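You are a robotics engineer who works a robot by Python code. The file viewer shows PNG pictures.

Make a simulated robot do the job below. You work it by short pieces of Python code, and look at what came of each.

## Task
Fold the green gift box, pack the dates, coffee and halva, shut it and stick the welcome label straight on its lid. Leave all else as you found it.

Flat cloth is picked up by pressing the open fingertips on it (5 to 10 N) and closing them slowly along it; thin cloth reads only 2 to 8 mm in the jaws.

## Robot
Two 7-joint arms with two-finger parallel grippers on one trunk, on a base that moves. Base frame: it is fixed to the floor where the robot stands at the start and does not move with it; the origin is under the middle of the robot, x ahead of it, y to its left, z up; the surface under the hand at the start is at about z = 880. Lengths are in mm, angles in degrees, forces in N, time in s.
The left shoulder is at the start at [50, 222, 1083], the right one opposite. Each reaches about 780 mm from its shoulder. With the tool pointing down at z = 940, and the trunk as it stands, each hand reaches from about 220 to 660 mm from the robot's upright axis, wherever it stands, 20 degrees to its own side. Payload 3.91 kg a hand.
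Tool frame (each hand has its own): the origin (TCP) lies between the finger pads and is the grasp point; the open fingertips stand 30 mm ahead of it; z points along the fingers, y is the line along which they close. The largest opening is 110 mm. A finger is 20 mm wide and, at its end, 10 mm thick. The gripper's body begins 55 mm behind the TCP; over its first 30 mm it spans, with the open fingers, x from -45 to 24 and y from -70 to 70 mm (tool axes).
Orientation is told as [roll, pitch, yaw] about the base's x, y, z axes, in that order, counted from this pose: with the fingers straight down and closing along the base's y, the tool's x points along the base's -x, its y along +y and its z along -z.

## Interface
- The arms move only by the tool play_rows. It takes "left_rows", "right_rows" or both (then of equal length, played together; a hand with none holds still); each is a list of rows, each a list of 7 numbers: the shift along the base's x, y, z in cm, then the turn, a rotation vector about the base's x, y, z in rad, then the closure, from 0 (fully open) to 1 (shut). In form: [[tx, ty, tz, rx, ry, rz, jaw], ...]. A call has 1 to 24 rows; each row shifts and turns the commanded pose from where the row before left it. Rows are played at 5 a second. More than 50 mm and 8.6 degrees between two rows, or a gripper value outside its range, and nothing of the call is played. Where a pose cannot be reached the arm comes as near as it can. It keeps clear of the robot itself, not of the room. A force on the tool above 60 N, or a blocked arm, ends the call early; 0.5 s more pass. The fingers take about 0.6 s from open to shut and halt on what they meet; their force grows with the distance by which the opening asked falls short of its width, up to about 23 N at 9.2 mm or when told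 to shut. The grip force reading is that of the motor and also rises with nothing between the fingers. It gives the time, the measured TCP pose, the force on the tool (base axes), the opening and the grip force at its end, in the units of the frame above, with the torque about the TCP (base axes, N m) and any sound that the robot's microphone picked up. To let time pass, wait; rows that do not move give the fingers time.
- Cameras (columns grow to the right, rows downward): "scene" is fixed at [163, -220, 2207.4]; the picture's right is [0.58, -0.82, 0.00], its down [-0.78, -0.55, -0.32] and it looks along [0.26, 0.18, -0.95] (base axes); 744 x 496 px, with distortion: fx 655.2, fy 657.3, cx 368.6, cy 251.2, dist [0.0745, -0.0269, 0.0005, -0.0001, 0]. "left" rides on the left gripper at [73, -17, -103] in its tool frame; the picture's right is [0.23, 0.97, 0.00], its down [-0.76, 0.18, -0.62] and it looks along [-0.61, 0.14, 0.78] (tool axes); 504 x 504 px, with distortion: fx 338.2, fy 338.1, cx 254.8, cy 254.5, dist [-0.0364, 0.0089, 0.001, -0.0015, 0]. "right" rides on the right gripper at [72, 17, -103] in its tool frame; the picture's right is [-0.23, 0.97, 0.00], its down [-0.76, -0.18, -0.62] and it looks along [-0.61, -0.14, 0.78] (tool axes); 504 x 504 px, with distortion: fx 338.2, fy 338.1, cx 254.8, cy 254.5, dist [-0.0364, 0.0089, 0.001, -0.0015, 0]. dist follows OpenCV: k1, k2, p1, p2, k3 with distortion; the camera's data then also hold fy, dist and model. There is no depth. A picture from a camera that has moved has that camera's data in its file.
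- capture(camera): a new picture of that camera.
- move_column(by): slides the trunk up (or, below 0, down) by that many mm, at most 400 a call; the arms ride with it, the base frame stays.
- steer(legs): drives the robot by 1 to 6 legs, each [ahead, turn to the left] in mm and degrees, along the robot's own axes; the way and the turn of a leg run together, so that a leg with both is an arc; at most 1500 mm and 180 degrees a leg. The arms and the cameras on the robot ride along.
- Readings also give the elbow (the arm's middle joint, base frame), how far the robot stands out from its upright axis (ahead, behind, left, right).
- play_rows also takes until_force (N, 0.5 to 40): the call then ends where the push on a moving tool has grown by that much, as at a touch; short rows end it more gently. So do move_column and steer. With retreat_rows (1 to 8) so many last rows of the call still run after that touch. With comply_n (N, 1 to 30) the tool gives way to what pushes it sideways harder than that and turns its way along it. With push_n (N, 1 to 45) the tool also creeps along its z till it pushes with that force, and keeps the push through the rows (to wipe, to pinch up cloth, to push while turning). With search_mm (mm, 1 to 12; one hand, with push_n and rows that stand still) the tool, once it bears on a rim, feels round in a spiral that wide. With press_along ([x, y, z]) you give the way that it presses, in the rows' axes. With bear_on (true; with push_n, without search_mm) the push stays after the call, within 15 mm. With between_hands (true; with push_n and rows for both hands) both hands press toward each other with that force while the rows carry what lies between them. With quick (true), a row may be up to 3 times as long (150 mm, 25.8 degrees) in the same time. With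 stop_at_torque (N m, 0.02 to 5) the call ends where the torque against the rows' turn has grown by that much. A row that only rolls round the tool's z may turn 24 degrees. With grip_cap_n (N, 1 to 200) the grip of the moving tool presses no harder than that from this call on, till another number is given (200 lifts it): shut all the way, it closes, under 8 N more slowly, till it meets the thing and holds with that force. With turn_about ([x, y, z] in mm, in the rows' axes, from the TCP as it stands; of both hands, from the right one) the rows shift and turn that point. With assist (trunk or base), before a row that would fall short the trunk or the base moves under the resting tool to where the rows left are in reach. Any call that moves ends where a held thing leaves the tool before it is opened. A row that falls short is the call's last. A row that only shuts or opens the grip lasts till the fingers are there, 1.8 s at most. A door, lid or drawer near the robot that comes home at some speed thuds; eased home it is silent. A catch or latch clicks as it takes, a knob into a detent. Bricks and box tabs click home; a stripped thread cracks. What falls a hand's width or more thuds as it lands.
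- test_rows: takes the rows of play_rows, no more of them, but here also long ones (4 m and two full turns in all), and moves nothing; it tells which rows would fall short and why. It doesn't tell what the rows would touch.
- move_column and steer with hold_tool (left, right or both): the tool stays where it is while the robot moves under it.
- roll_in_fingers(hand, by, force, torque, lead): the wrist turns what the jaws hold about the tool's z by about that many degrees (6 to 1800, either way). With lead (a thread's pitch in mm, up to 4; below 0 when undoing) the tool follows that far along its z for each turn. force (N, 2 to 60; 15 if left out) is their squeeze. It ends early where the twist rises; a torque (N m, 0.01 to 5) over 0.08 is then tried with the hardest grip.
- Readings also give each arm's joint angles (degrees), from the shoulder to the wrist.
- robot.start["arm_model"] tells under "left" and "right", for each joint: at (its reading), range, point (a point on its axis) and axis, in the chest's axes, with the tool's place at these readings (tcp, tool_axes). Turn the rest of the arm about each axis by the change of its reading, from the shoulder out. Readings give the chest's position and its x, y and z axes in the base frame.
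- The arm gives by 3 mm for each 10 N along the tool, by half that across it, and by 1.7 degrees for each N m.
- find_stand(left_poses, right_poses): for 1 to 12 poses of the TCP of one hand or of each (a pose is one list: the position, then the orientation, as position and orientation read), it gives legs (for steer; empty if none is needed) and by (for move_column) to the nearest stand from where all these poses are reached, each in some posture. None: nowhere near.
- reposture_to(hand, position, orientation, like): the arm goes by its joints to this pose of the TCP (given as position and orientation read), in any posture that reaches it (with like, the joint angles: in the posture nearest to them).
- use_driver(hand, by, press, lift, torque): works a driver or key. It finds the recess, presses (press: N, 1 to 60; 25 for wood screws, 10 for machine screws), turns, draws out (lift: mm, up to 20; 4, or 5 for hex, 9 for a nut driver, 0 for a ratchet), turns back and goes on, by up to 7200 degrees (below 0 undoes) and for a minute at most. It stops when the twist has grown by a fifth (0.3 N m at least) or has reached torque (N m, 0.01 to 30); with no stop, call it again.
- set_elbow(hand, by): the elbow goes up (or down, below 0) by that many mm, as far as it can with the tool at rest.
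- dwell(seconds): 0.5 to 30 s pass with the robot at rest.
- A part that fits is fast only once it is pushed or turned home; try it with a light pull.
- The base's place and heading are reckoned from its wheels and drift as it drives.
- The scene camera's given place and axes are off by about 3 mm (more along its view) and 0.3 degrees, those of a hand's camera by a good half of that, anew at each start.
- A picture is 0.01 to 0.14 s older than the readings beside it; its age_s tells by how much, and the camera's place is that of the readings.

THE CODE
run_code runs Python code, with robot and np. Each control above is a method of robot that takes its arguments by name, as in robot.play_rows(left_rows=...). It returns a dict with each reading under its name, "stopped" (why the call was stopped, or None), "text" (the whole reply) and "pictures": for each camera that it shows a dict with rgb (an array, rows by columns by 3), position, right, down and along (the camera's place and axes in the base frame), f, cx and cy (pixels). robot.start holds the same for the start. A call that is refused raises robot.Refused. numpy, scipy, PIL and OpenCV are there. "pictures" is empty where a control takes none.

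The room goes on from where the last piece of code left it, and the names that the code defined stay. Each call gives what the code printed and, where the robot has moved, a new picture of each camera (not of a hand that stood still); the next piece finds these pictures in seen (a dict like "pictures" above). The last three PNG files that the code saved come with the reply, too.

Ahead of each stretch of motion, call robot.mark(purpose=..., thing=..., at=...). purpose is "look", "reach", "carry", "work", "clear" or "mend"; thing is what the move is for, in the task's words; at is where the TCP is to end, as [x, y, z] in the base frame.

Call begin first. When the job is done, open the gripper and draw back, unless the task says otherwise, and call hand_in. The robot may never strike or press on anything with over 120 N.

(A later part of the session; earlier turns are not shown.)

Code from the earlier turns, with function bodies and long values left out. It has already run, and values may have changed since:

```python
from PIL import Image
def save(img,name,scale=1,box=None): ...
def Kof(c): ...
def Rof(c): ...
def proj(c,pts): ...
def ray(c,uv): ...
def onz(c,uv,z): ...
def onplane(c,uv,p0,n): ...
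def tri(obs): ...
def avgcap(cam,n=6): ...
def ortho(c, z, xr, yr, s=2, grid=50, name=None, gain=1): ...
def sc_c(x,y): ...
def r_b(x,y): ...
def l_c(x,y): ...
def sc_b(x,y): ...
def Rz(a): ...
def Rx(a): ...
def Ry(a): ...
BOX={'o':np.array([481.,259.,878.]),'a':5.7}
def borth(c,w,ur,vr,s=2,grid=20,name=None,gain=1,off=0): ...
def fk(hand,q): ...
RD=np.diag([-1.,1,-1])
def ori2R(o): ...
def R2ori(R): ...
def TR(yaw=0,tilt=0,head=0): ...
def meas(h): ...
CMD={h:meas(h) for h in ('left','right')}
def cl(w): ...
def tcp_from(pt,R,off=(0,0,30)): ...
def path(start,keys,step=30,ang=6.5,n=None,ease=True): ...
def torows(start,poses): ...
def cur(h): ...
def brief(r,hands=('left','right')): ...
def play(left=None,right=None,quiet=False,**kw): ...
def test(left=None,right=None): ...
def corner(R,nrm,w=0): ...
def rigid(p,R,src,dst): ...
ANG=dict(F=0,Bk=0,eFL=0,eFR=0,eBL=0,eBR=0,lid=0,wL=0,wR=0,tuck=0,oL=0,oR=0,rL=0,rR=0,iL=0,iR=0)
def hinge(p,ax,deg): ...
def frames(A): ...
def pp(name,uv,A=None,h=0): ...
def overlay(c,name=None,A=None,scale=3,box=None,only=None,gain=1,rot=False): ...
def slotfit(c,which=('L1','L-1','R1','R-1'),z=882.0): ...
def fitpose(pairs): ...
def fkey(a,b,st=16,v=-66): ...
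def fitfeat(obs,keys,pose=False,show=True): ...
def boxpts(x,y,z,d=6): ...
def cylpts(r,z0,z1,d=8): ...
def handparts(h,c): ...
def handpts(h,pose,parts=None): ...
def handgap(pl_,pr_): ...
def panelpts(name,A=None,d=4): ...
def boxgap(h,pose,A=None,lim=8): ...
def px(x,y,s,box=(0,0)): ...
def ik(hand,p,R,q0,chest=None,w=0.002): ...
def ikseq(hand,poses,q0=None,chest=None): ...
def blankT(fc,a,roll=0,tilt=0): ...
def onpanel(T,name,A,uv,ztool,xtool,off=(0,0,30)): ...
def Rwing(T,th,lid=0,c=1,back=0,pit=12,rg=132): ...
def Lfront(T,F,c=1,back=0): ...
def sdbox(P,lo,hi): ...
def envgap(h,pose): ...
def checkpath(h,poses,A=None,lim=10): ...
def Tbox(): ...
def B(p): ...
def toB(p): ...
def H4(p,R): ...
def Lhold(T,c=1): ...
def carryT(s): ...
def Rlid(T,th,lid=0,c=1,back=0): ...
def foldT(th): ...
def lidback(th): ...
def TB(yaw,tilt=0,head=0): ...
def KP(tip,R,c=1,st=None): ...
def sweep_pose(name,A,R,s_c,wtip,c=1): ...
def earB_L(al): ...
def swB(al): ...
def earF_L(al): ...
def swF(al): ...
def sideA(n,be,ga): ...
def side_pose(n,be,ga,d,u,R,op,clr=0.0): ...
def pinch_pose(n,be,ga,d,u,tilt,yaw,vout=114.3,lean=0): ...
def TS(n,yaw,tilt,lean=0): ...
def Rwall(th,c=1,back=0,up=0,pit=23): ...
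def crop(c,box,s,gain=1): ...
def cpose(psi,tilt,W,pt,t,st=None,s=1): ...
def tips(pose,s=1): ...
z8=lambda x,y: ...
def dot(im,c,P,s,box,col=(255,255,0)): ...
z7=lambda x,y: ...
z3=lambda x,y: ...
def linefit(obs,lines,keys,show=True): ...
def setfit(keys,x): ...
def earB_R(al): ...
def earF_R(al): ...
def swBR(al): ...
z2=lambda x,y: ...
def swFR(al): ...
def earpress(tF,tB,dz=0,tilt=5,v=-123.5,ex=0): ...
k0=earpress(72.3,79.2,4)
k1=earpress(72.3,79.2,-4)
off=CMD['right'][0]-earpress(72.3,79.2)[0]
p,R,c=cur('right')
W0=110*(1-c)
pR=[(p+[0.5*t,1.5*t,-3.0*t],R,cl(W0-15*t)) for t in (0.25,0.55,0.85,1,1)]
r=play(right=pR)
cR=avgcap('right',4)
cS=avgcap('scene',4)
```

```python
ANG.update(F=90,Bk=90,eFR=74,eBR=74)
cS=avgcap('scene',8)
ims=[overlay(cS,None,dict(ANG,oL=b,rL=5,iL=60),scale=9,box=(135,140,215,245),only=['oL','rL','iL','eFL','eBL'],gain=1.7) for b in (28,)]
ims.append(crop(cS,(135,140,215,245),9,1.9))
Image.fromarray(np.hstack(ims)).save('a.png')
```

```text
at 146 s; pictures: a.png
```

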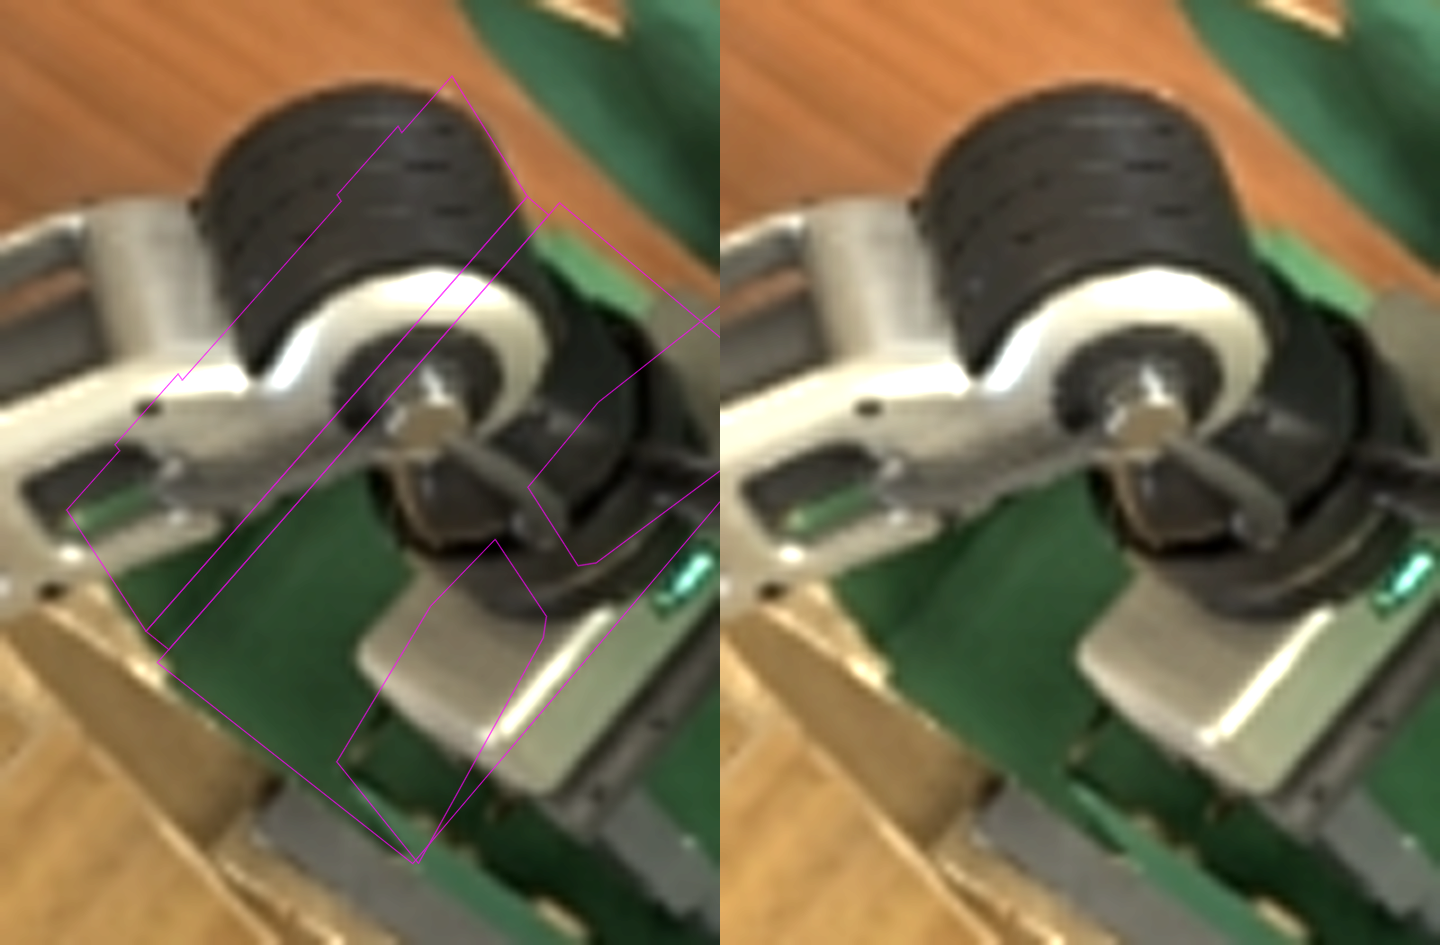

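```python
p,R,c=cur('right')
kR=(p+[0,24,0.3],Rx(3)@R,c)
print(handgap(cur('left'),kR))
pR=path(cur('right'),[kR],n=4)
t=robot.test_rows(right_rows=torows(CMD['right'],pR))['text']; print(t)
ANG.update(oL=17,rL=3,iL=60,eFL=74,eBL=74)
BOX['o'][:2]=(392.4,270.8); BOX['a']=0.2
def side2(n,A,d,u,R,op,clr=0.0):
    s=1 if n=='L' else -1; M=Tbox()@frames(A)['i'+n]; nrm=-M[:3,2]
    inward=Tbox()[:3,:3]@np.array([0,-s,0.]); sy=np.sign(R[:,1]@inward) if op>0 else 0
    pt=M[:3,:3]@np.array([u,s*(192.5+d),0.25])+M[:3,3]
    pose=(tcp_from(pt,R,(0,sy*(op/2+3),30)),R,cl(op))
    F=handparts('left',pose[2])['finger']
    if op>0: F=F[F[:,1]*sy>0]
    Fl=(F@R.T+pose[0]-M[:3,3])@M[:3,:3]
    ins=(np.abs(Fl[:,0])<66)&(Fl[:,1]*s>193)&(Fl[:,1]*s<263)
    dd=Fl[ins,2].max()+1.25+clr
    return (pose[0]+nrm*dd,R,pose[2])
SA=lambda n,b,r_,i: dict(ANG,**{'o'+n:b,'r'+n:r_,'i'+n:i})
P0=side2('L',ANG,22,-5,TS('L',55,30),0,clr=22)
keysL=[KP((0,52,60),TB(90,15,-90),cl(50)),KP((-3,100,128),TB(82,16,-90),cl(15)),KP((-5,200,128),TB(66,24,-90),1),KP((-5,232,85),TB(58,28,-90),1),P0]
pL=path(cur('left'),keysL,step=36)
print(toB(P0[0]+P0[1][:,2]*30)); checkpath('left',pL,lim=10); print(min(handgap(k,kR) for k in pL))
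print(robot.test_rows(left_rows=torows(CMD['left'],pL))['text'])
ikseq('left',keysL)
```

```text
(14.5, 'cam', 'cam')
every row is in reach
[ -5.  230.   40.2]
0 [('body', 'lid', 9.7), ('body', 'wL', 9.7)]
1 [('body', 'lid', 8.8), ('body', 'wL', 8.8)]
2 [('body', 'lid', 8.5), ('body', 'wL', 7.4)]
3 [('body', 'wL', 6.9)]
left 12 {'stand': 344, 'table': 21, 'tray': 319, 'card': 384}
(6.1, 'cam', 'cam')
every row is in reach
[ 96.  76. -83. 106. -72.  94. -57.] err 0.0 elb [ 140.  506. 1091.] wr [ 392.  380. 1153.]
[102.  76. -78.  95. -69. 107. -72.] err 0.0 elb [ 135.  506. 1103.] wr [ 389.  431. 1219.]
[ 101.   78.  -77.   73.  -69.  113. -110.] err 0.0 elb [ 124.  510. 1099.] wr [ 386.  560. 1209.]
[  95.   79.  -80.   64.  -67.  110. -129.] err 0.0 elb [ 123.  511. 1090.] wr [ 386.  606. 1159.]
[  89.   81.  -83.   65.  -63.  103. -136.] err 0.0 elb [ 116.  512. 1082.] wr [ 386.  611. 1111.]
at 146 s; pictures: scene
```

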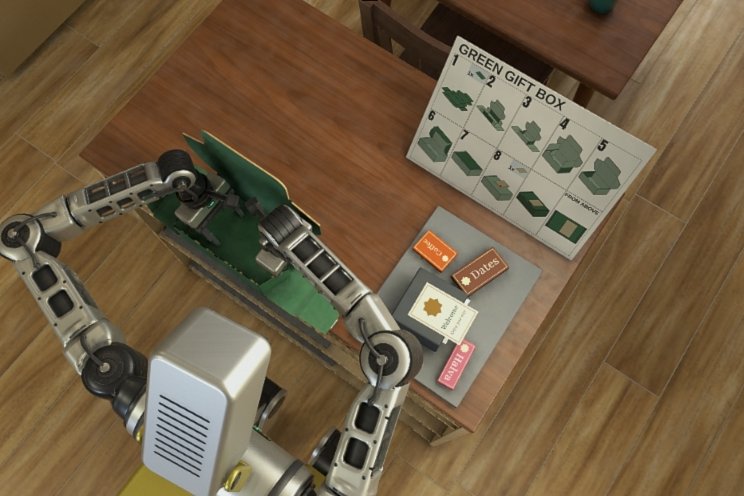

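```python
kR=(p+[0,21,0.5],Rx(3)@R,c); pR=path(cur('right'),[kR],n=4)
keysL=[KP((-6,66,52),TB(87,17,-90),cl(50)),KP((-7,112,126),TB(80,18,-90),cl(15)),KP((-5,204,128),TB(66,24,-90),1),KP((-5,234,85),TB(58,28,-90),1),P0]
pL=path(cur('left'),keysL,step=36); checkpath('left',pL,lim=10); g=min(handgap(k,kR) for k in pL); print(g)
if g[0]>12:
    robot.mark(purpose='work',thing='green gift box: right ears',at=[float(x) for x in kR[0]])
    r=play(right=pR)
    robot.mark(purpose='reach',thing='green gift box: left side wall',at=[float(x) for x in P0[0]])
    r=play(left=pL); brief(r,('right',))
    cL=avgcap('left',4); overlay(cL,'a.png',None,scale=2,gain=1.3)
    cS=avgcap('scene',4); overlay(cS,'b.png',None,scale=5,box=(130,100,380,340),gain=1.3)
    cR=avgcap('right',4); overlay(cR,'c.png',dict(ANG,eFR=103,eBR=103),scale=2)
```

```text
left 11 {'stand': 351, 'table': 19, 'tray': 326, 'card': 391}
(19.8, 'cam', 'cam')
t 146.9 stopped: None
  right tcp [397.2 164.7 980.9] ori [0.2, 8.0, -90.2] tipB [   4.6 -101.9   71.2] F [0.0, -2.3, 11.0] T [-0.05, -0.05, -0.01] w 52.5 g 0.0 err [ 1.  -2.2  5.4]
     q [109.7, -12.4, -97.4, 67.7, -66.2, 79.1, -11.8] elb [323.2, -139.3, 1175.5]
  >> right joints allow a turn about the tool's z of: [190.0, -160.0]
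  chest [-1.7, -0.1, 1079.8]
t 149.5 stopped: None
  left tcp [387.  516.8 939.6] ori [-18.0, 23.8, 51.7] tipB [ -4.5 231.2  33.5] F [-0.5, -0.3, 0.1] T [0.01, -0.01, 0.0] w 0.0 g 17.9 err [ 0.5  1.  -6.6]
     q [83.6, 80.8, -77.0, 65.2, -64.6, 102.6, -135.6] elb [117.7, 511.9, 1076.3]
  >> left joints allow a turn about the tool's z of: [30.0, -310.0]
  chest [0.1, 0.3, 1079.6]
t 149.5 stopped: None
  right tcp [397.6 166.7 978.6] ori [0.2, 8.1, -90.2] tipB [  5.  -99.9  68.9] F [-0.2, -1.7, 10.1] T [0.0, -0.04, 0.0] w 52.4 g 0.1 err [ 1.4 -0.2  3.1]
     q [109.7, -12.4, -97.3, 67.7, -66.2, 79.0, -11.8] elb [318.4, -139.6, 1173.9]
  >> left joints allow a turn about the tool's z of: [30.0, -310.0]
  chest [0.1, 0.3, 1079.6]
at 150 s; pictures: scene, right, left, a.png, b.png, c.png
```

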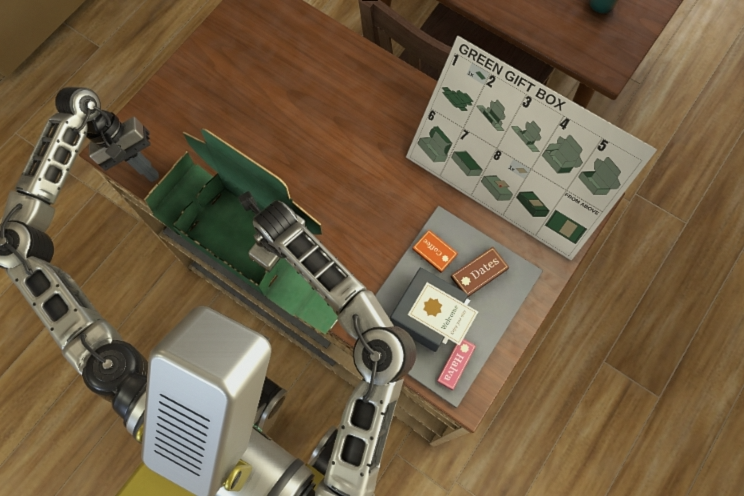

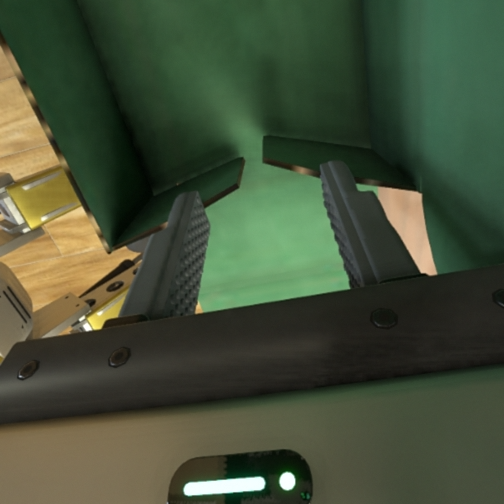

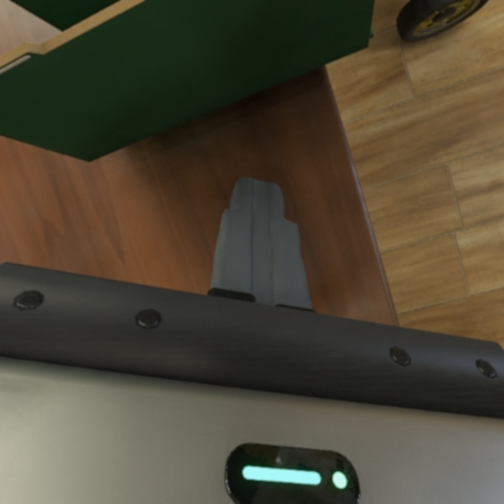

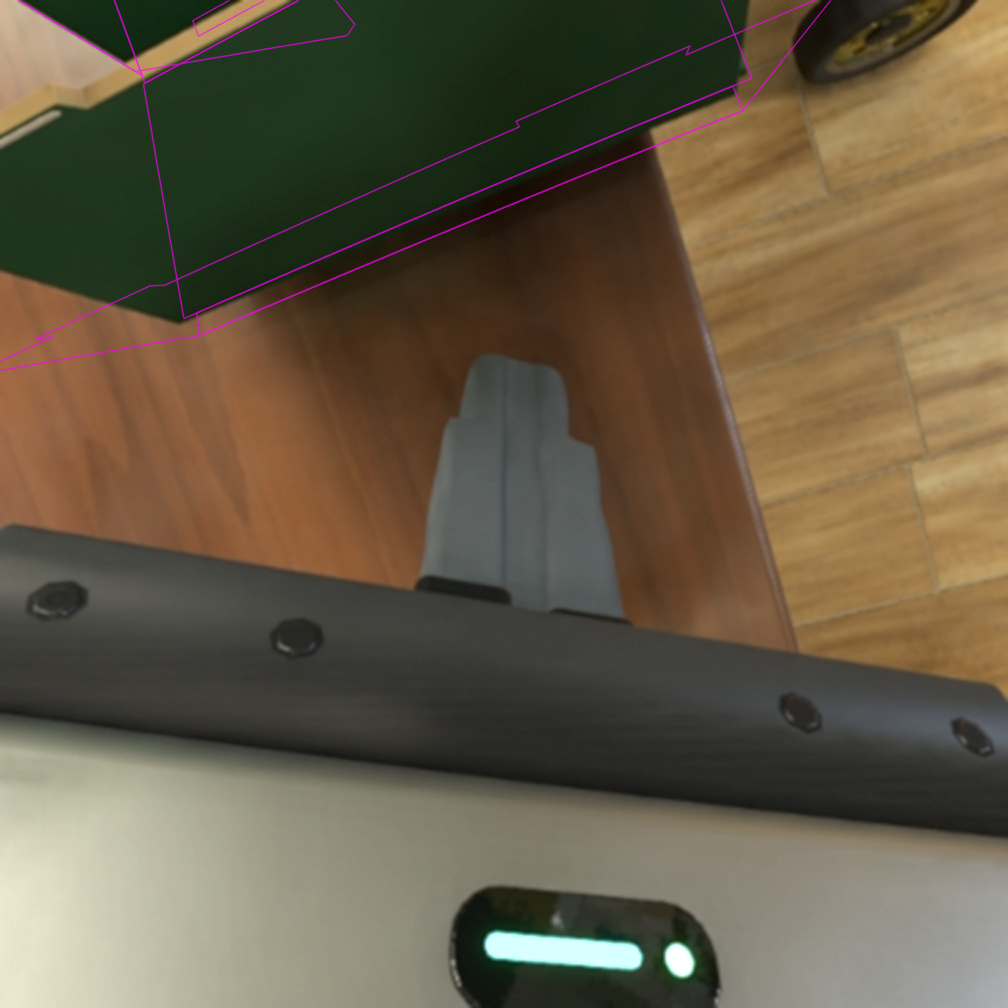

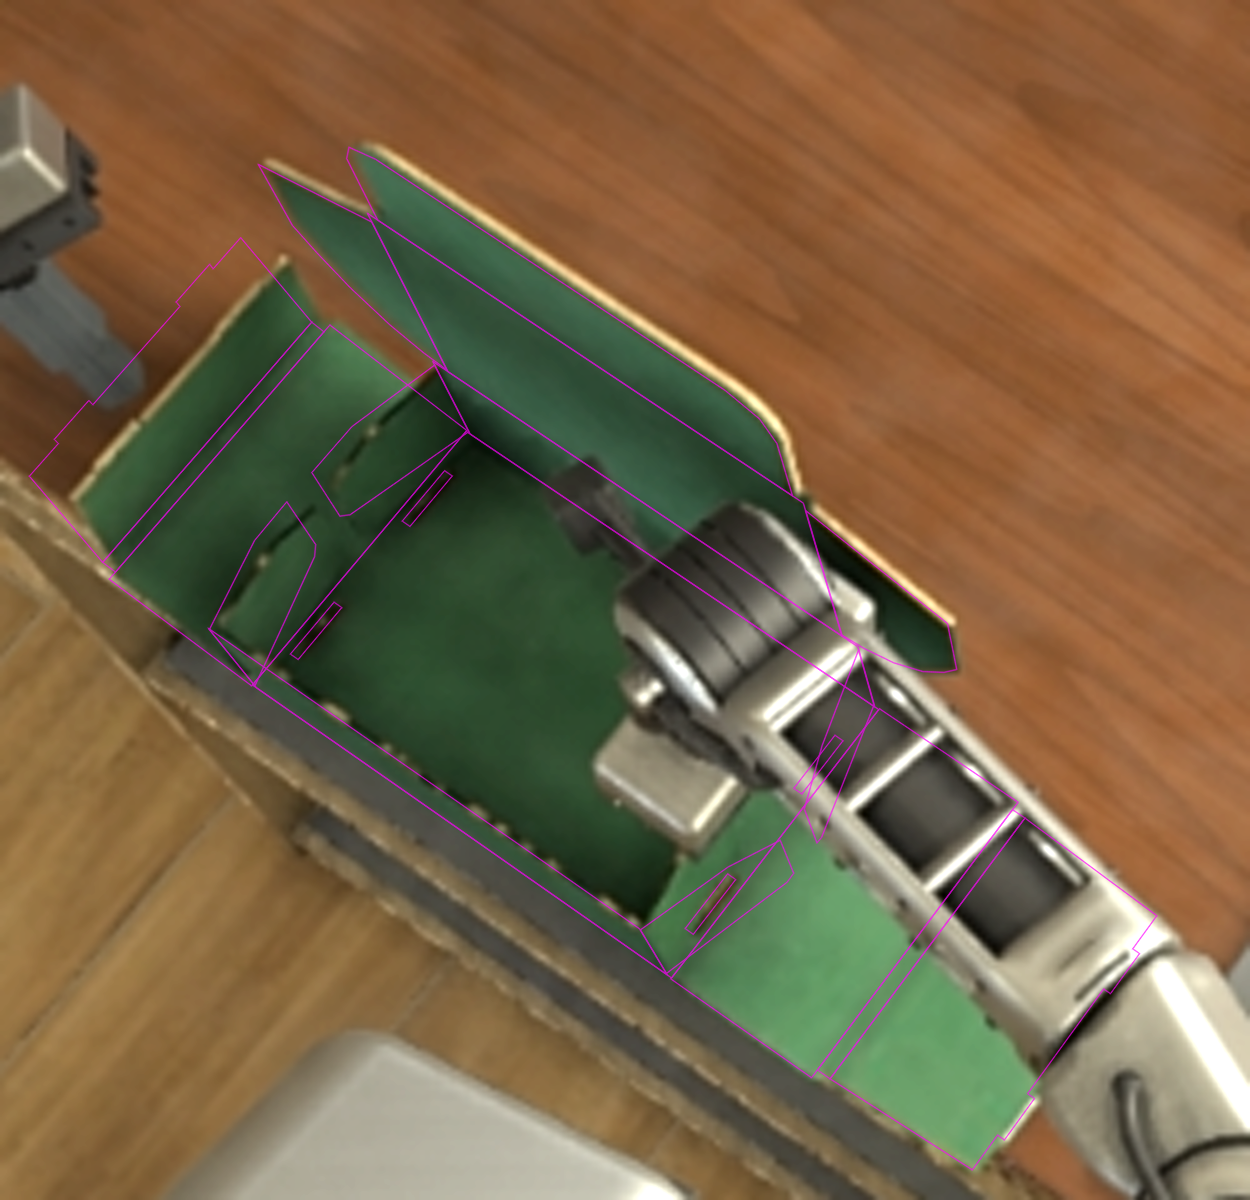

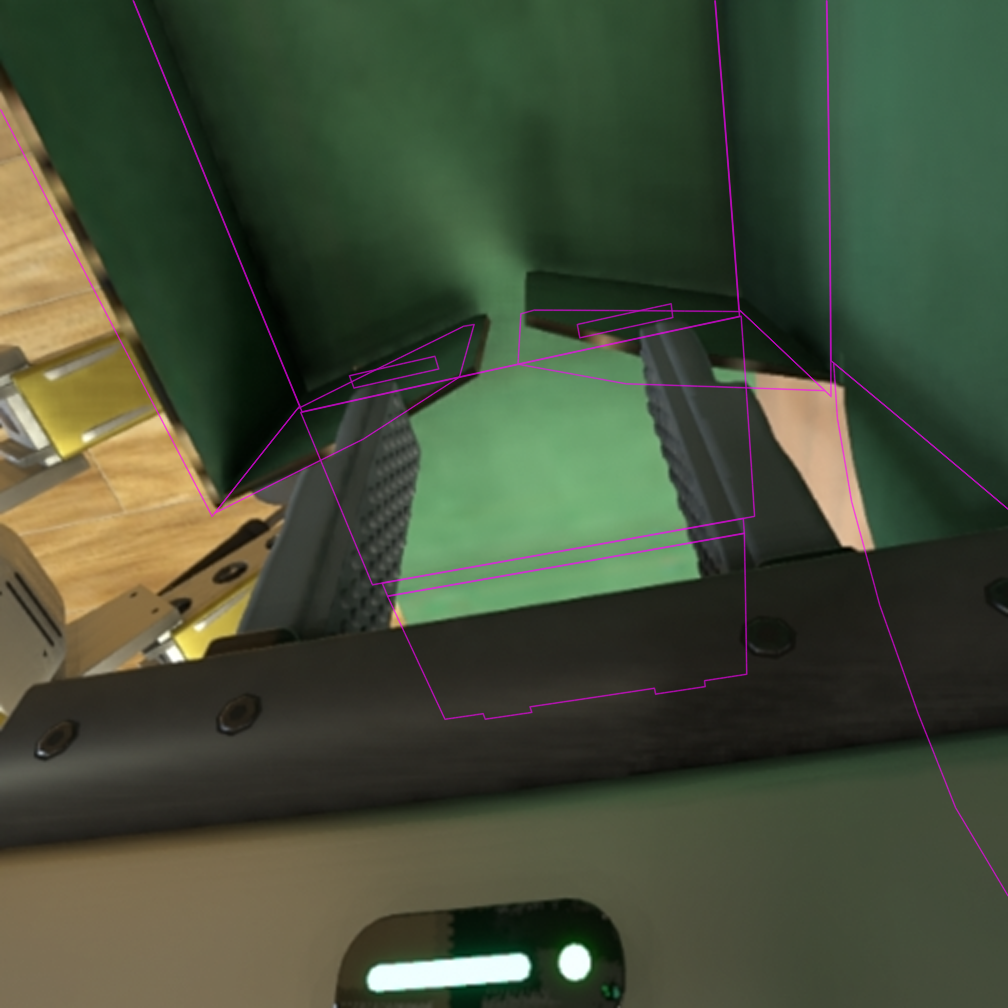

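```python
CMD['left']=meas('left')
z5=lambda x,y: px(x,y,5,(130,100,380,340))
obs=[(cL,'iL',(68.5,192.5),z2(183,321),-1.25),(cL,'iL',(-68.5,192.5),z2(737,96),-1.25),(cL,'iL',(27,266.5),z2(58,108),-1.25),(cL,'iL',(27,263),z2(88,108),-1.25),(cS,'iL',(65.5,263),z5(285,260),0),(cS,'iL',(-65.5,263),z5(73,497),0)]
ANG.update(rL=5,iL=80); x=fitfeat(obs,['oL','iL'],pose=False); x2=fitfeat(obs,['oL','iL'],pose=True)
ANG.update(oL=float(x[0]),iL=float(x[1]),eFL=86,eBL=86,eFR=104,eBR=112)
overlay(cL,'a.png',None,scale=2,gain=1.3)
cS=avgcap('scene',8); overlay(cS,'b.png',None,scale=10,box=(135,140,235,245),only=['eFL','eBL','oL','rL','iL'],gain=1.6)
```

```text
{'oL': np.float64(20.0), 'iL': np.float64(73.1)} res [ 2.5  6.   4.1  2.4 -0.7 -2.7 -4.2  4.3 -0.6  0.4 -0.5  1.1]
{'oL': np.float64(18.5), 'iL': np.float64(72.8), 'x': np.float64(390.7), 'y': np.float64(267.2), 'a': np.float64(-0.5)} res [ 1.1 -0.6  0.2 -0.   1.5 -2.9 -2.5  3.6  0.4  1.  -0.1  1.2]
at 150 s; pictures: a.png, b.png
```

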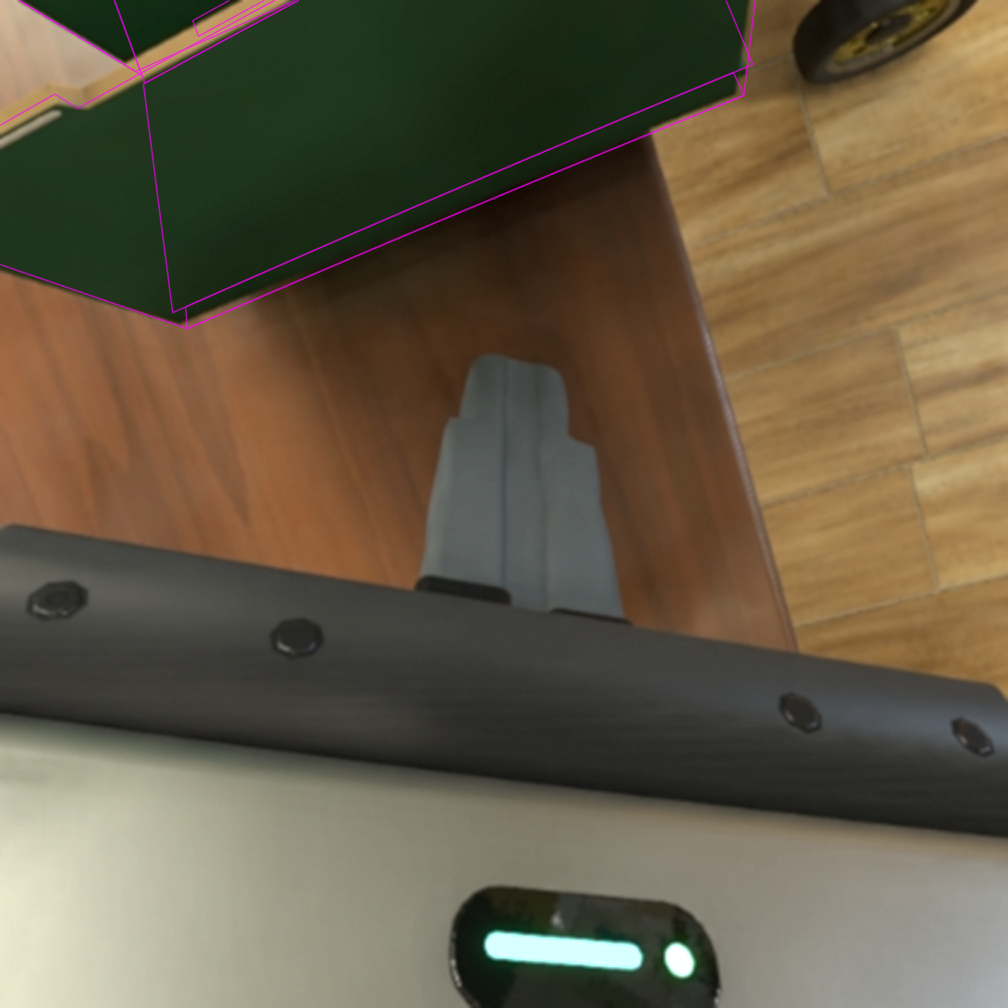

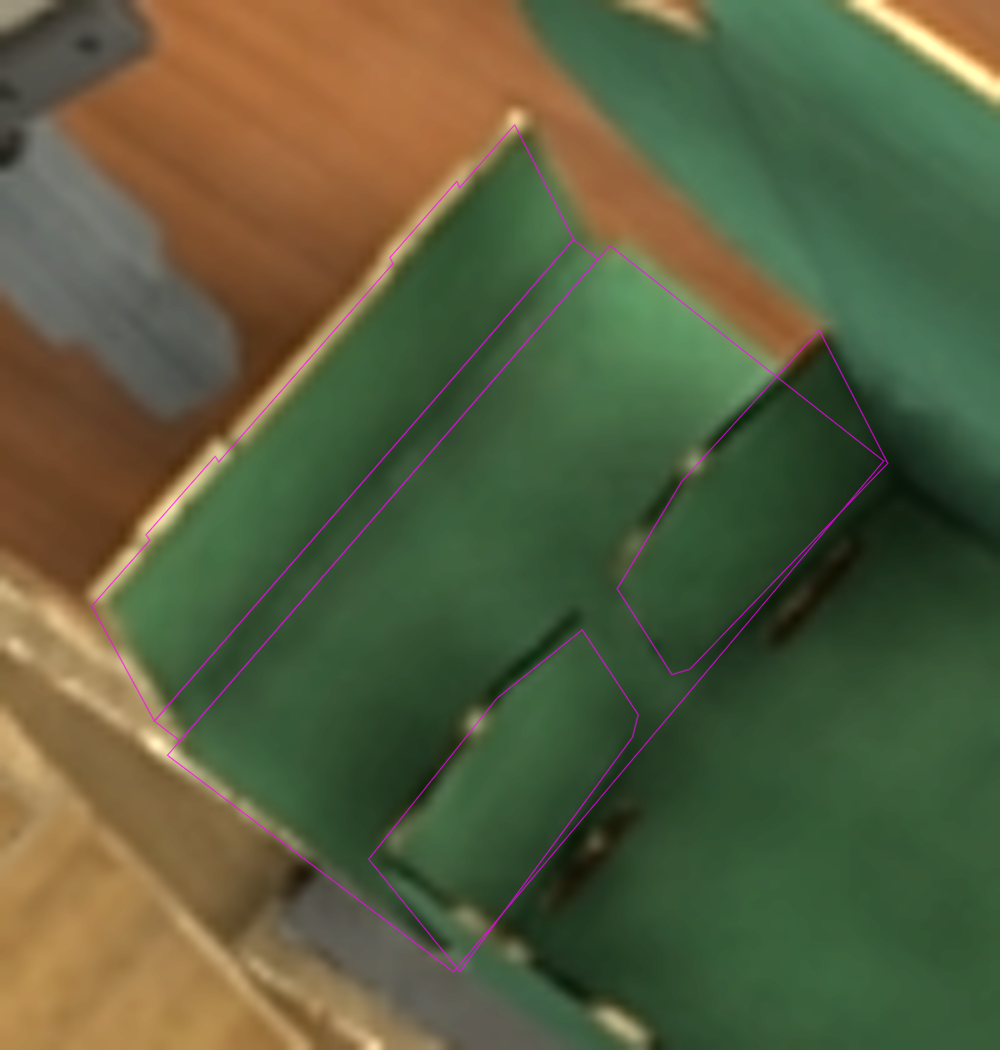

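```python
def pinch2(n,A,d,u,tilt,yaw,gap=0.0):
    "inner pad's tip edge on the inner wall at d, outer pad's tip edge on the outer wall (gap further out)"
    s=1 if n=='L' else -1; q=pp('i'+n,(u,s*(192.5+d)),A,-1.25); t=np.radians(tilt); b=np.radians(A['o'+n])
    # outer face: v=112.7+1.25/sin b+(w-1.25)/tan b
    op=(112.7+1.25/np.sin(b)+gap+(q[2]-1.25)/np.tan(b)-s*q[1])/(np.cos(t)+np.sin(t)/np.tan(b))
    op=op+10*abs(np.sin(np.radians(yaw)))*2
    R=Rz(BOX['a'])@Rx(-s*tilt)@Rz(yaw)@RD
    inward=Tbox()[:3,:3]@np.array([0,-s,0.]); sy=np.sign(R[:,1]@inward)
    q=q+np.array([0,-s*10*abs(np.sin(np.radians(yaw))),0])
    return (tcp_from(B(q),R,(0,sy*op/2,30)),R,cl(op))
BOX['o'][:2]=(392.6,270.2); BOX['a']=0.0
SL=[(side2('L',SA('L',20,5,73),17,0,TS('L',45,30),22,clr=1),SA('L',20,5,73)),
    (side2('L',SA('L',38,10,79),18,0,TS('L',34,30),42),SA('L',38,10,79)),
    (side2('L',SA('L',56,15,85),25,0,TS('L',22,30),54),SA('L',56,15,85)),
    (side2('L',SA('L',70,18,89),38,0,TS('L',12,29),60),SA('L',70,18,89)),
    (pinch2('L',SA('L',81,21,91),45,0,25,6,1.5),SA('L',81,21,91)),
    (pinch2('L',SA('L',89,27,94),46,0,17,3,0.3),SA('L',89,27,94))]
for k,A in SL: print([t[1:] for t in tips(k)[::2]],round(110*(1-k[2])),boxgap('left',k,A,6))
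pL=path(cur('left'),[k+(s,) for (k,A),s in zip(SL,(20,12,12,14,12,10))]); print(len(pL))
print(robot.test_rows(left_rows=torows(CMD['left'],pL[:24]))['text']); ikseq('left',[k for k,A in SL])
print([toB(k[0]+k[1][:,2]*30).round(0)[1:] for k in pL])
```

```text
[array([207.4,  42.7]), array([193.9,  50.5])] 22 ([('finger', 'iL', 3.4)], {})
[array([197.2,  54.3]), array([167. ,  71.7])] 42 ([('finger', 'iL', 2.1)], {})
[array([176.9,  57.2]), array([133.5,  82.2])] 54 ([('finger', 'iL', 2.4)], {})
[array([152.4,  54.9]), array([101.1,  83.4])] 60 ([('finger', 'iL', 2.9)], {})
[array([122.9,  50.2]), array([76.7, 71.8])] 51 ([('finger', 'oL', 2.6), ('finger', 'iL', 1.5)], {})
[array([114.9,  45. ]), array([69.6, 58.9])] 47 ([('finger', 'eFL', 0.4), ('finger', 'eBL', 1.0), ('finger', 'oL', 0.8), ('finger', 'iL', 1.7)], {})
14
every row is in reach
[  84.   83.  -76.   73.  -63.  101. -140.] err 0.0 elb [ 105.  516. 1078.] wr [ 383.  587. 1114.]
[  85.   84.  -75.   78.  -62.  102. -146.] err 0.0 elb [  99.  517. 1081.] wr [ 379.  567. 1131.]
[  85.   84.  -74.   84.  -61.  100. -153.] err 0.0 elb [  99.  517. 1081.] wr [ 381.  539. 1138.]
[  85.   83.  -73.   90.  -62.   97. -157.] err 0.0 elb [ 103.  516. 1081.] wr [ 386.  505. 1141.]
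[  85.   82.  -74.   96.  -65.   95. -156.] err 0.0 elb [ 112.  514. 1080.] wr [ 390.  464. 1140.]
[  86.   80.  -74.  101.  -72.   96. -153.] err 0.0 elb [ 122.  512. 1081.] wr [ 391.  427. 1142.]
[array([222.,  36.]), array([208.,  42.]), array([198.,  50.]), array([190.,  58.]), array([180.,  63.]), array([169.,  66.]), array([156.,  68.]), array([143.,  68.]), array([129.,  68.]), array([118.,  67.]), array([107.,  63.]), array([99., 59.]), array([94., 54.]), array([93., 52.])]
at 150 s; pictures: scene
```

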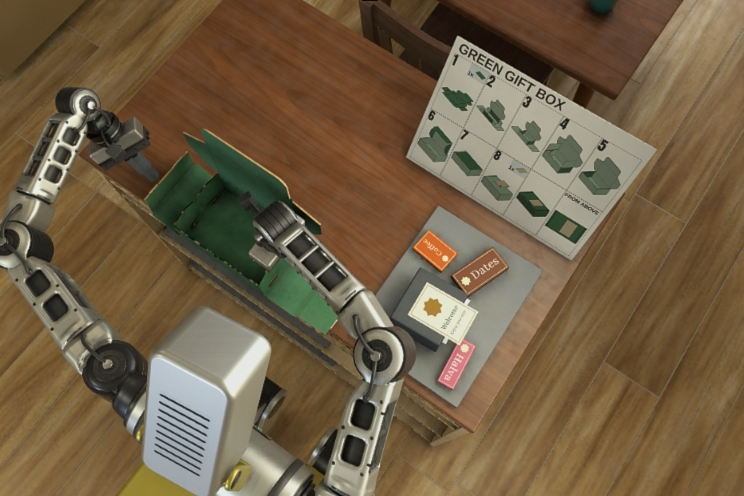

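```python
pL=path(cur('left'),[k+(s,) for (k,A),s in zip(SL,(20,12,12,14,12,10))],n=17)
p,R,c=cur('right'); W0=110*(1-c)
e=np.interp(np.arange(17),[0,2,5,7,11,16],[0,0,1,1,0,0])
pR=[(p+[0,-0.5*t,1.9*t],R,cl(W0+7*t)) for t in e]
robot.mark(purpose='work',thing='green gift box: left side wall',at=[float(x) for x in pL[-1][0]])
r=play(left=pL,right=pR)
A=SL[-1][1]; ANG.update(A); ANG.update(eFL=90,eBL=90)
cL=avgcap('left',4); overlay(cL,'a.png',None,scale=2.5,box=(0,0,504,340),gain=1.3)
cR=avgcap('right',4); overlay(cR,'c.png',None,scale=2,box=(0,0,504,340))
```

```text
t 153.4 stopped: None
  left tcp [390.2 371.3 960.5] ori [-17.0, 1.1, 2.5] tipB [-2.6 92.3 51.8] F [-0.3, 1.2, 2.7] T [0.04, 0.03, -0.05] w 47.6 g 1.2 err [-1.2 -0.5  0. ]
     q [90.6, 79.8, -79.1, 101.0, -71.6, 94.9, -153.6] elb [123.0, 512.2, 1084.3]
  right tcp [397.2 167.1 978.3] ori [-0.1, 8.4, -90.3] tipB [  4.6 -98.7  68.6] F [1.0, -0.5, 8.5] T [-0.02, 0.0, -0.02] w 51.2 g 0.2 err [1.  0.2 2.8]
     q [109.5, -12.3, -97.1, 67.9, -66.5, 78.9, -11.5] elb [322.4, -140.5, 1172.5]
  >> left joints allow a turn about the tool's z of: [20.0, -320.0]
  >> right joints allow a turn about the tool's z of: [190.0, -160.0]
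  chest [0.1, 0.4, 1079.9]
at 153 s; pictures: scene, left, a.png, c.png
```

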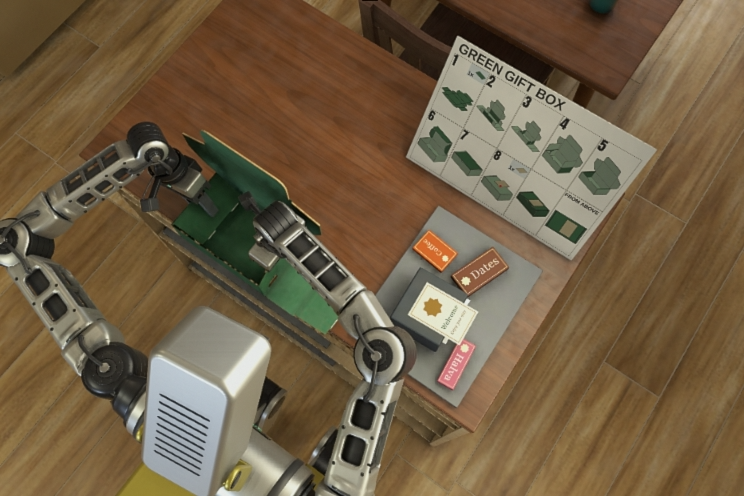

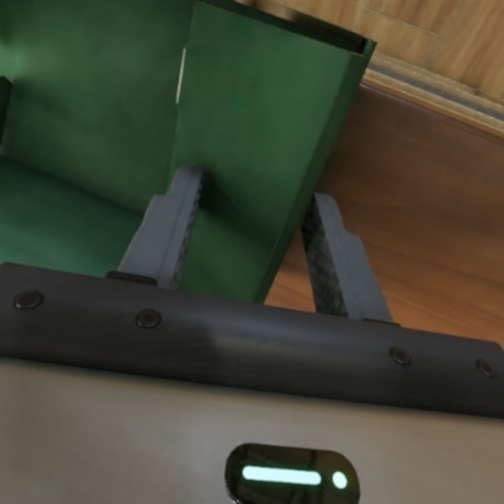

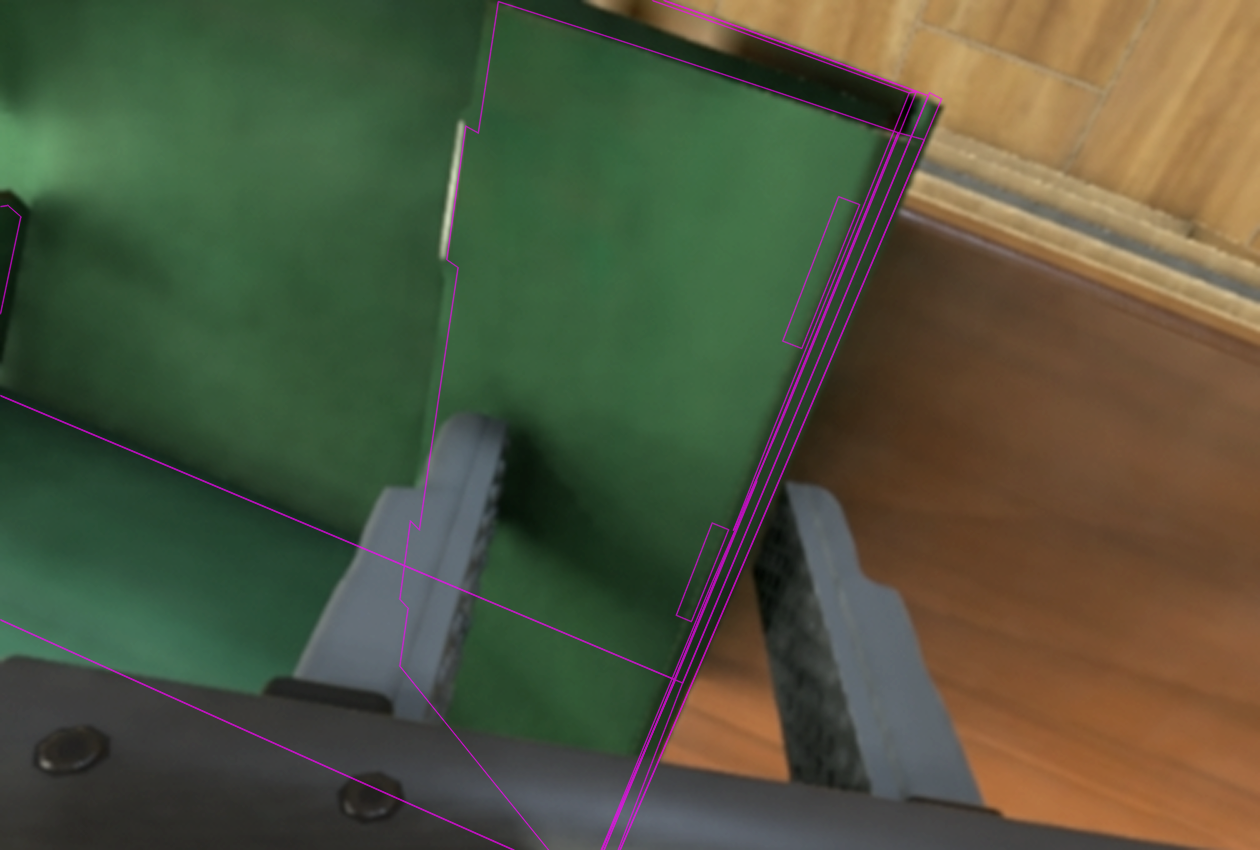

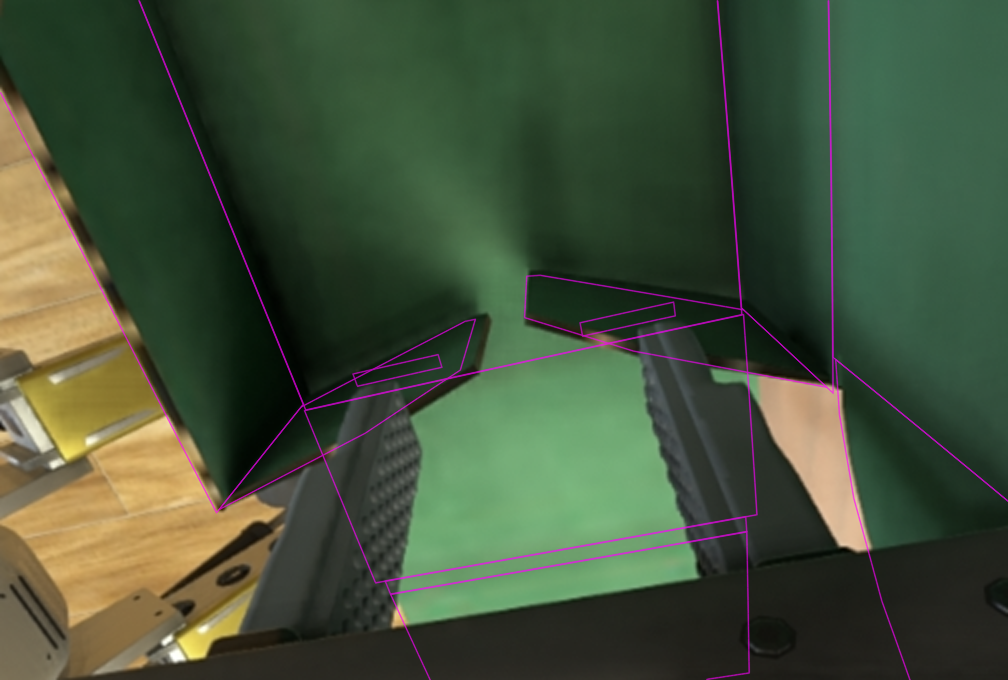

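```python
SP=[pinch2('L',SA('L',89.5,42,98),50,0,10,1.5,0.2),pinch2('L',SA('L',90,55,105),54,0,4,0,0.0),pinch2('L',SA('L',90,67,109),56,0,0,0,0.0)]
for k in SP: print([t[1:] for t in tips(k)[::2]],round(110*(1-k[2]),1))
pL=path(cur('left'),[k+(7,) for k in SP]); print(len(pL))
robot.mark(purpose='work',thing='green gift box: left inner wall',at=[float(x) for x in pL[-1][0]])
r=play(left=pL,until_force=16); brief(r,('right',))
ANG.update(oL=90,rL=67,iL=109)
cL=avgcap('left',4); overlay(cL,'a.png',None,scale=3,box=(100,0,450,340),gain=1.5)
```

```text
[array([114.4,  35.6]), array([75.1, 42.5])] 40.0
[array([114. ,  26.4]), array([87.7, 28.2])] 26.3
[array([114. ,  21.6]), array([101.6,  21.6])] 12.4
6
t 155.7 stopped: stopped in row 6 (left hand): the held thing left the tool; the commanded pose is now the measured one
  left tcp [392.8 374.6 931.1] ori [0.0, 0.4, -0.4] tipB [ -0.  104.4  21.1] F [0.4, -1.5, 0.0] T [-0.06, -0.01, -0.01] w 13.1 g 1.4 err [0. 0. 0.]
     q [89.4, 76.3, -81.5, 107.6, -87.6, 97.9, -149.1] elb [141.0, 506.2, 1083.4]
  >> left joints allow a turn about the tool's z of: [20.0, -320.0]
  >> stopped in row 6 (left hand): the held thing left the tool; the commanded pose is now the measured one
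  chest [0.4, 0.4, 1079.7]
t 155.7 stopped: stopped in row 6 (left hand): the held thing left the tool; the commanded pose is now the measured one
  right tcp [396.6 167.5 980.1] ori [0.2, 8.6, -90.3] tipB [  4.1 -98.2  70.4] F [-0.3, -0.7, 6.4] T [0.02, 0.0, 0.03] w 52.0 g 0.1 err [0.4 0.6 4.6]
     q [109.6, -12.2, -97.0, 67.9, -66.5, 78.8, -11.6] elb [320.0, -141.6, 1172.2]
  >> left joints allow a turn about the tool's z of: [20.0, -320.0]
  >> stopped in row 6 (left hand): the held thing left the tool; the commanded pose is now the measured one
  chest [0.4, 0.4, 1079.7]
at 156 s; pictures: scene, left, a.png
```

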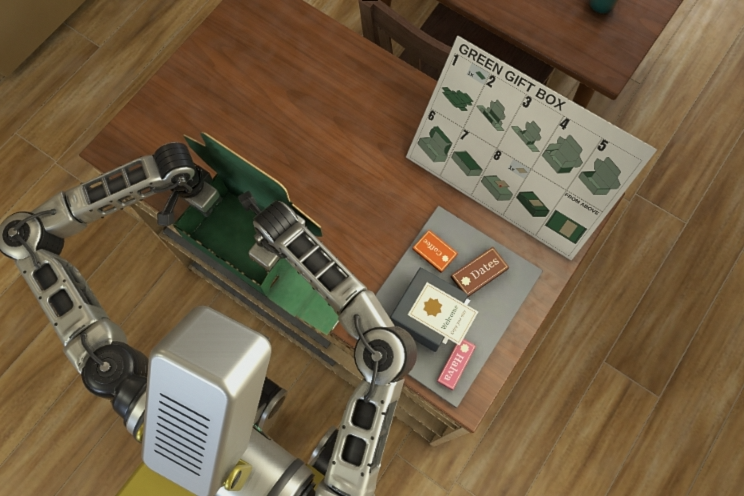

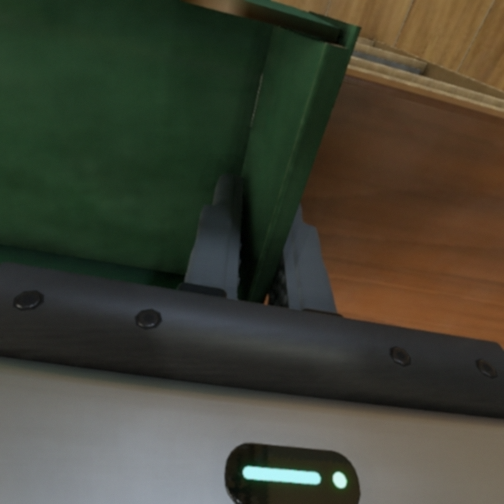

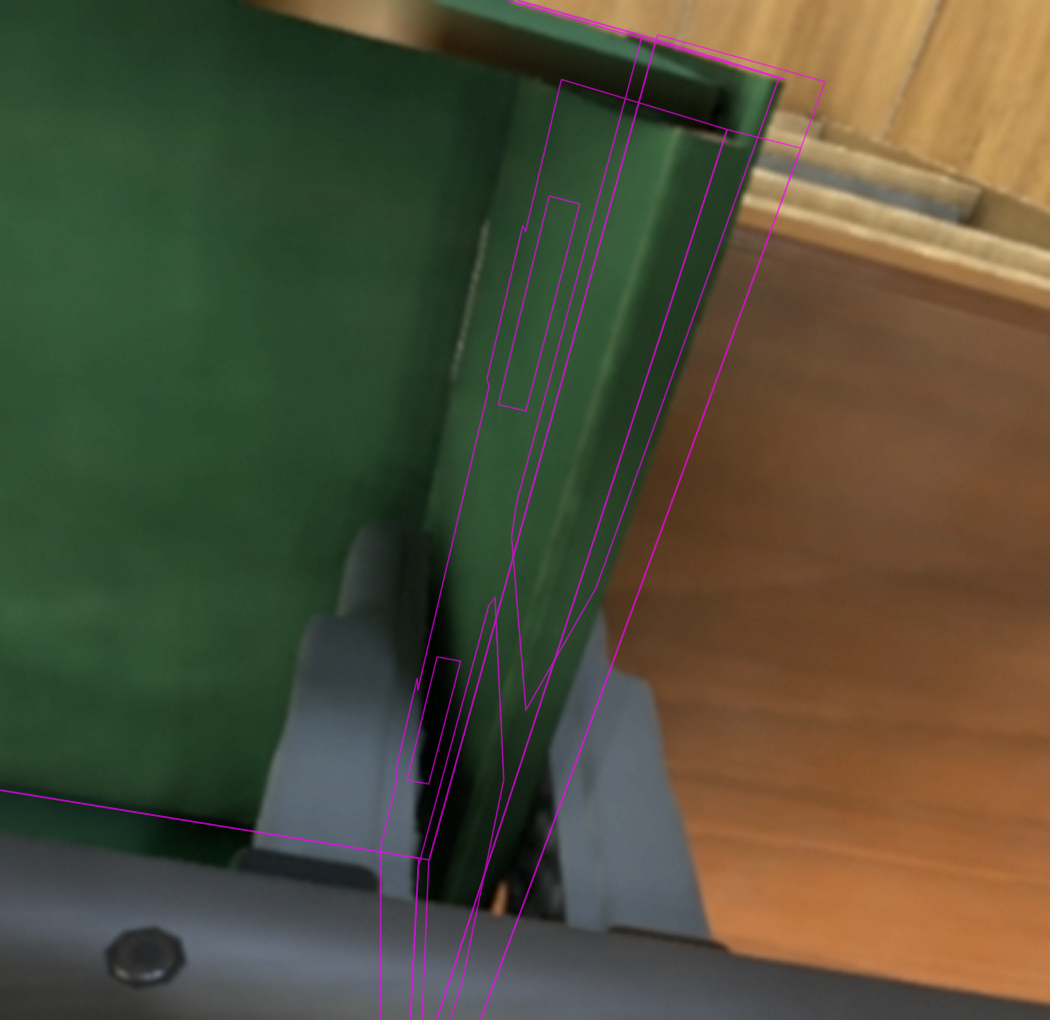

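```python
p,R,c=cur('left')
pL=[(p+[0,1.2,-0.5],R,cl(6)),(p+[0,1.8,-1.5],R,1),(p+[0,1.8,-3.5],R,1),(p+[0,1.8,-5.5],R,1),(p+[0,1.8,-6.5],R,1),(p+[0,1.8,-6.5],R,1)]
r=play(left=pL); brief(r,('right',))
cL=avgcap('left',4); Image.fromarray(crop(cL,(200,0,400,320),4,1.7)).save('a.png')
```

```text
t 157.0 stopped: None
  left tcp [392.9 377.8 931. ] ori [0.1, 0.2, -0.3] tipB [  0.2 107.7  21. ] F [-2.3, -1.6, 12.4] T [0.12, 0.13, 0.07] w 8.2 g 21.6 err [0.1 1.4 6.4]
     q [89.1, 76.5, -81.4, 107.3, -87.8, 97.7, -149.3] elb [139.0, 506.7, 1080.6]
  >> left joints allow a turn about the tool's z of: [20.0, -320.0]
  chest [-0.3, -0.1, 1080.0]
t 157.0 stopped: None
  right tcp [395.5 166.4 979.5] ori [0.2, 8.6, -90.2] tipB [  3.  -99.3  69.8] F [1.5, -0.9, 3.1] T [-0.03, 0.0, -0.01] w 51.8 g 0.0 err [-0.7 -0.5  4. ]
     q [109.5, -12.2, -97.1, 68.1, -66.6, 78.7, -11.5] elb [320.0, -141.6, 1172.2]
  >> left joints allow a turn about the tool's z of: [20.0, -320.0]
  chest [-0.3, -0.1, 1080.0]
at 157 s; pictures: scene, left, a.png
```

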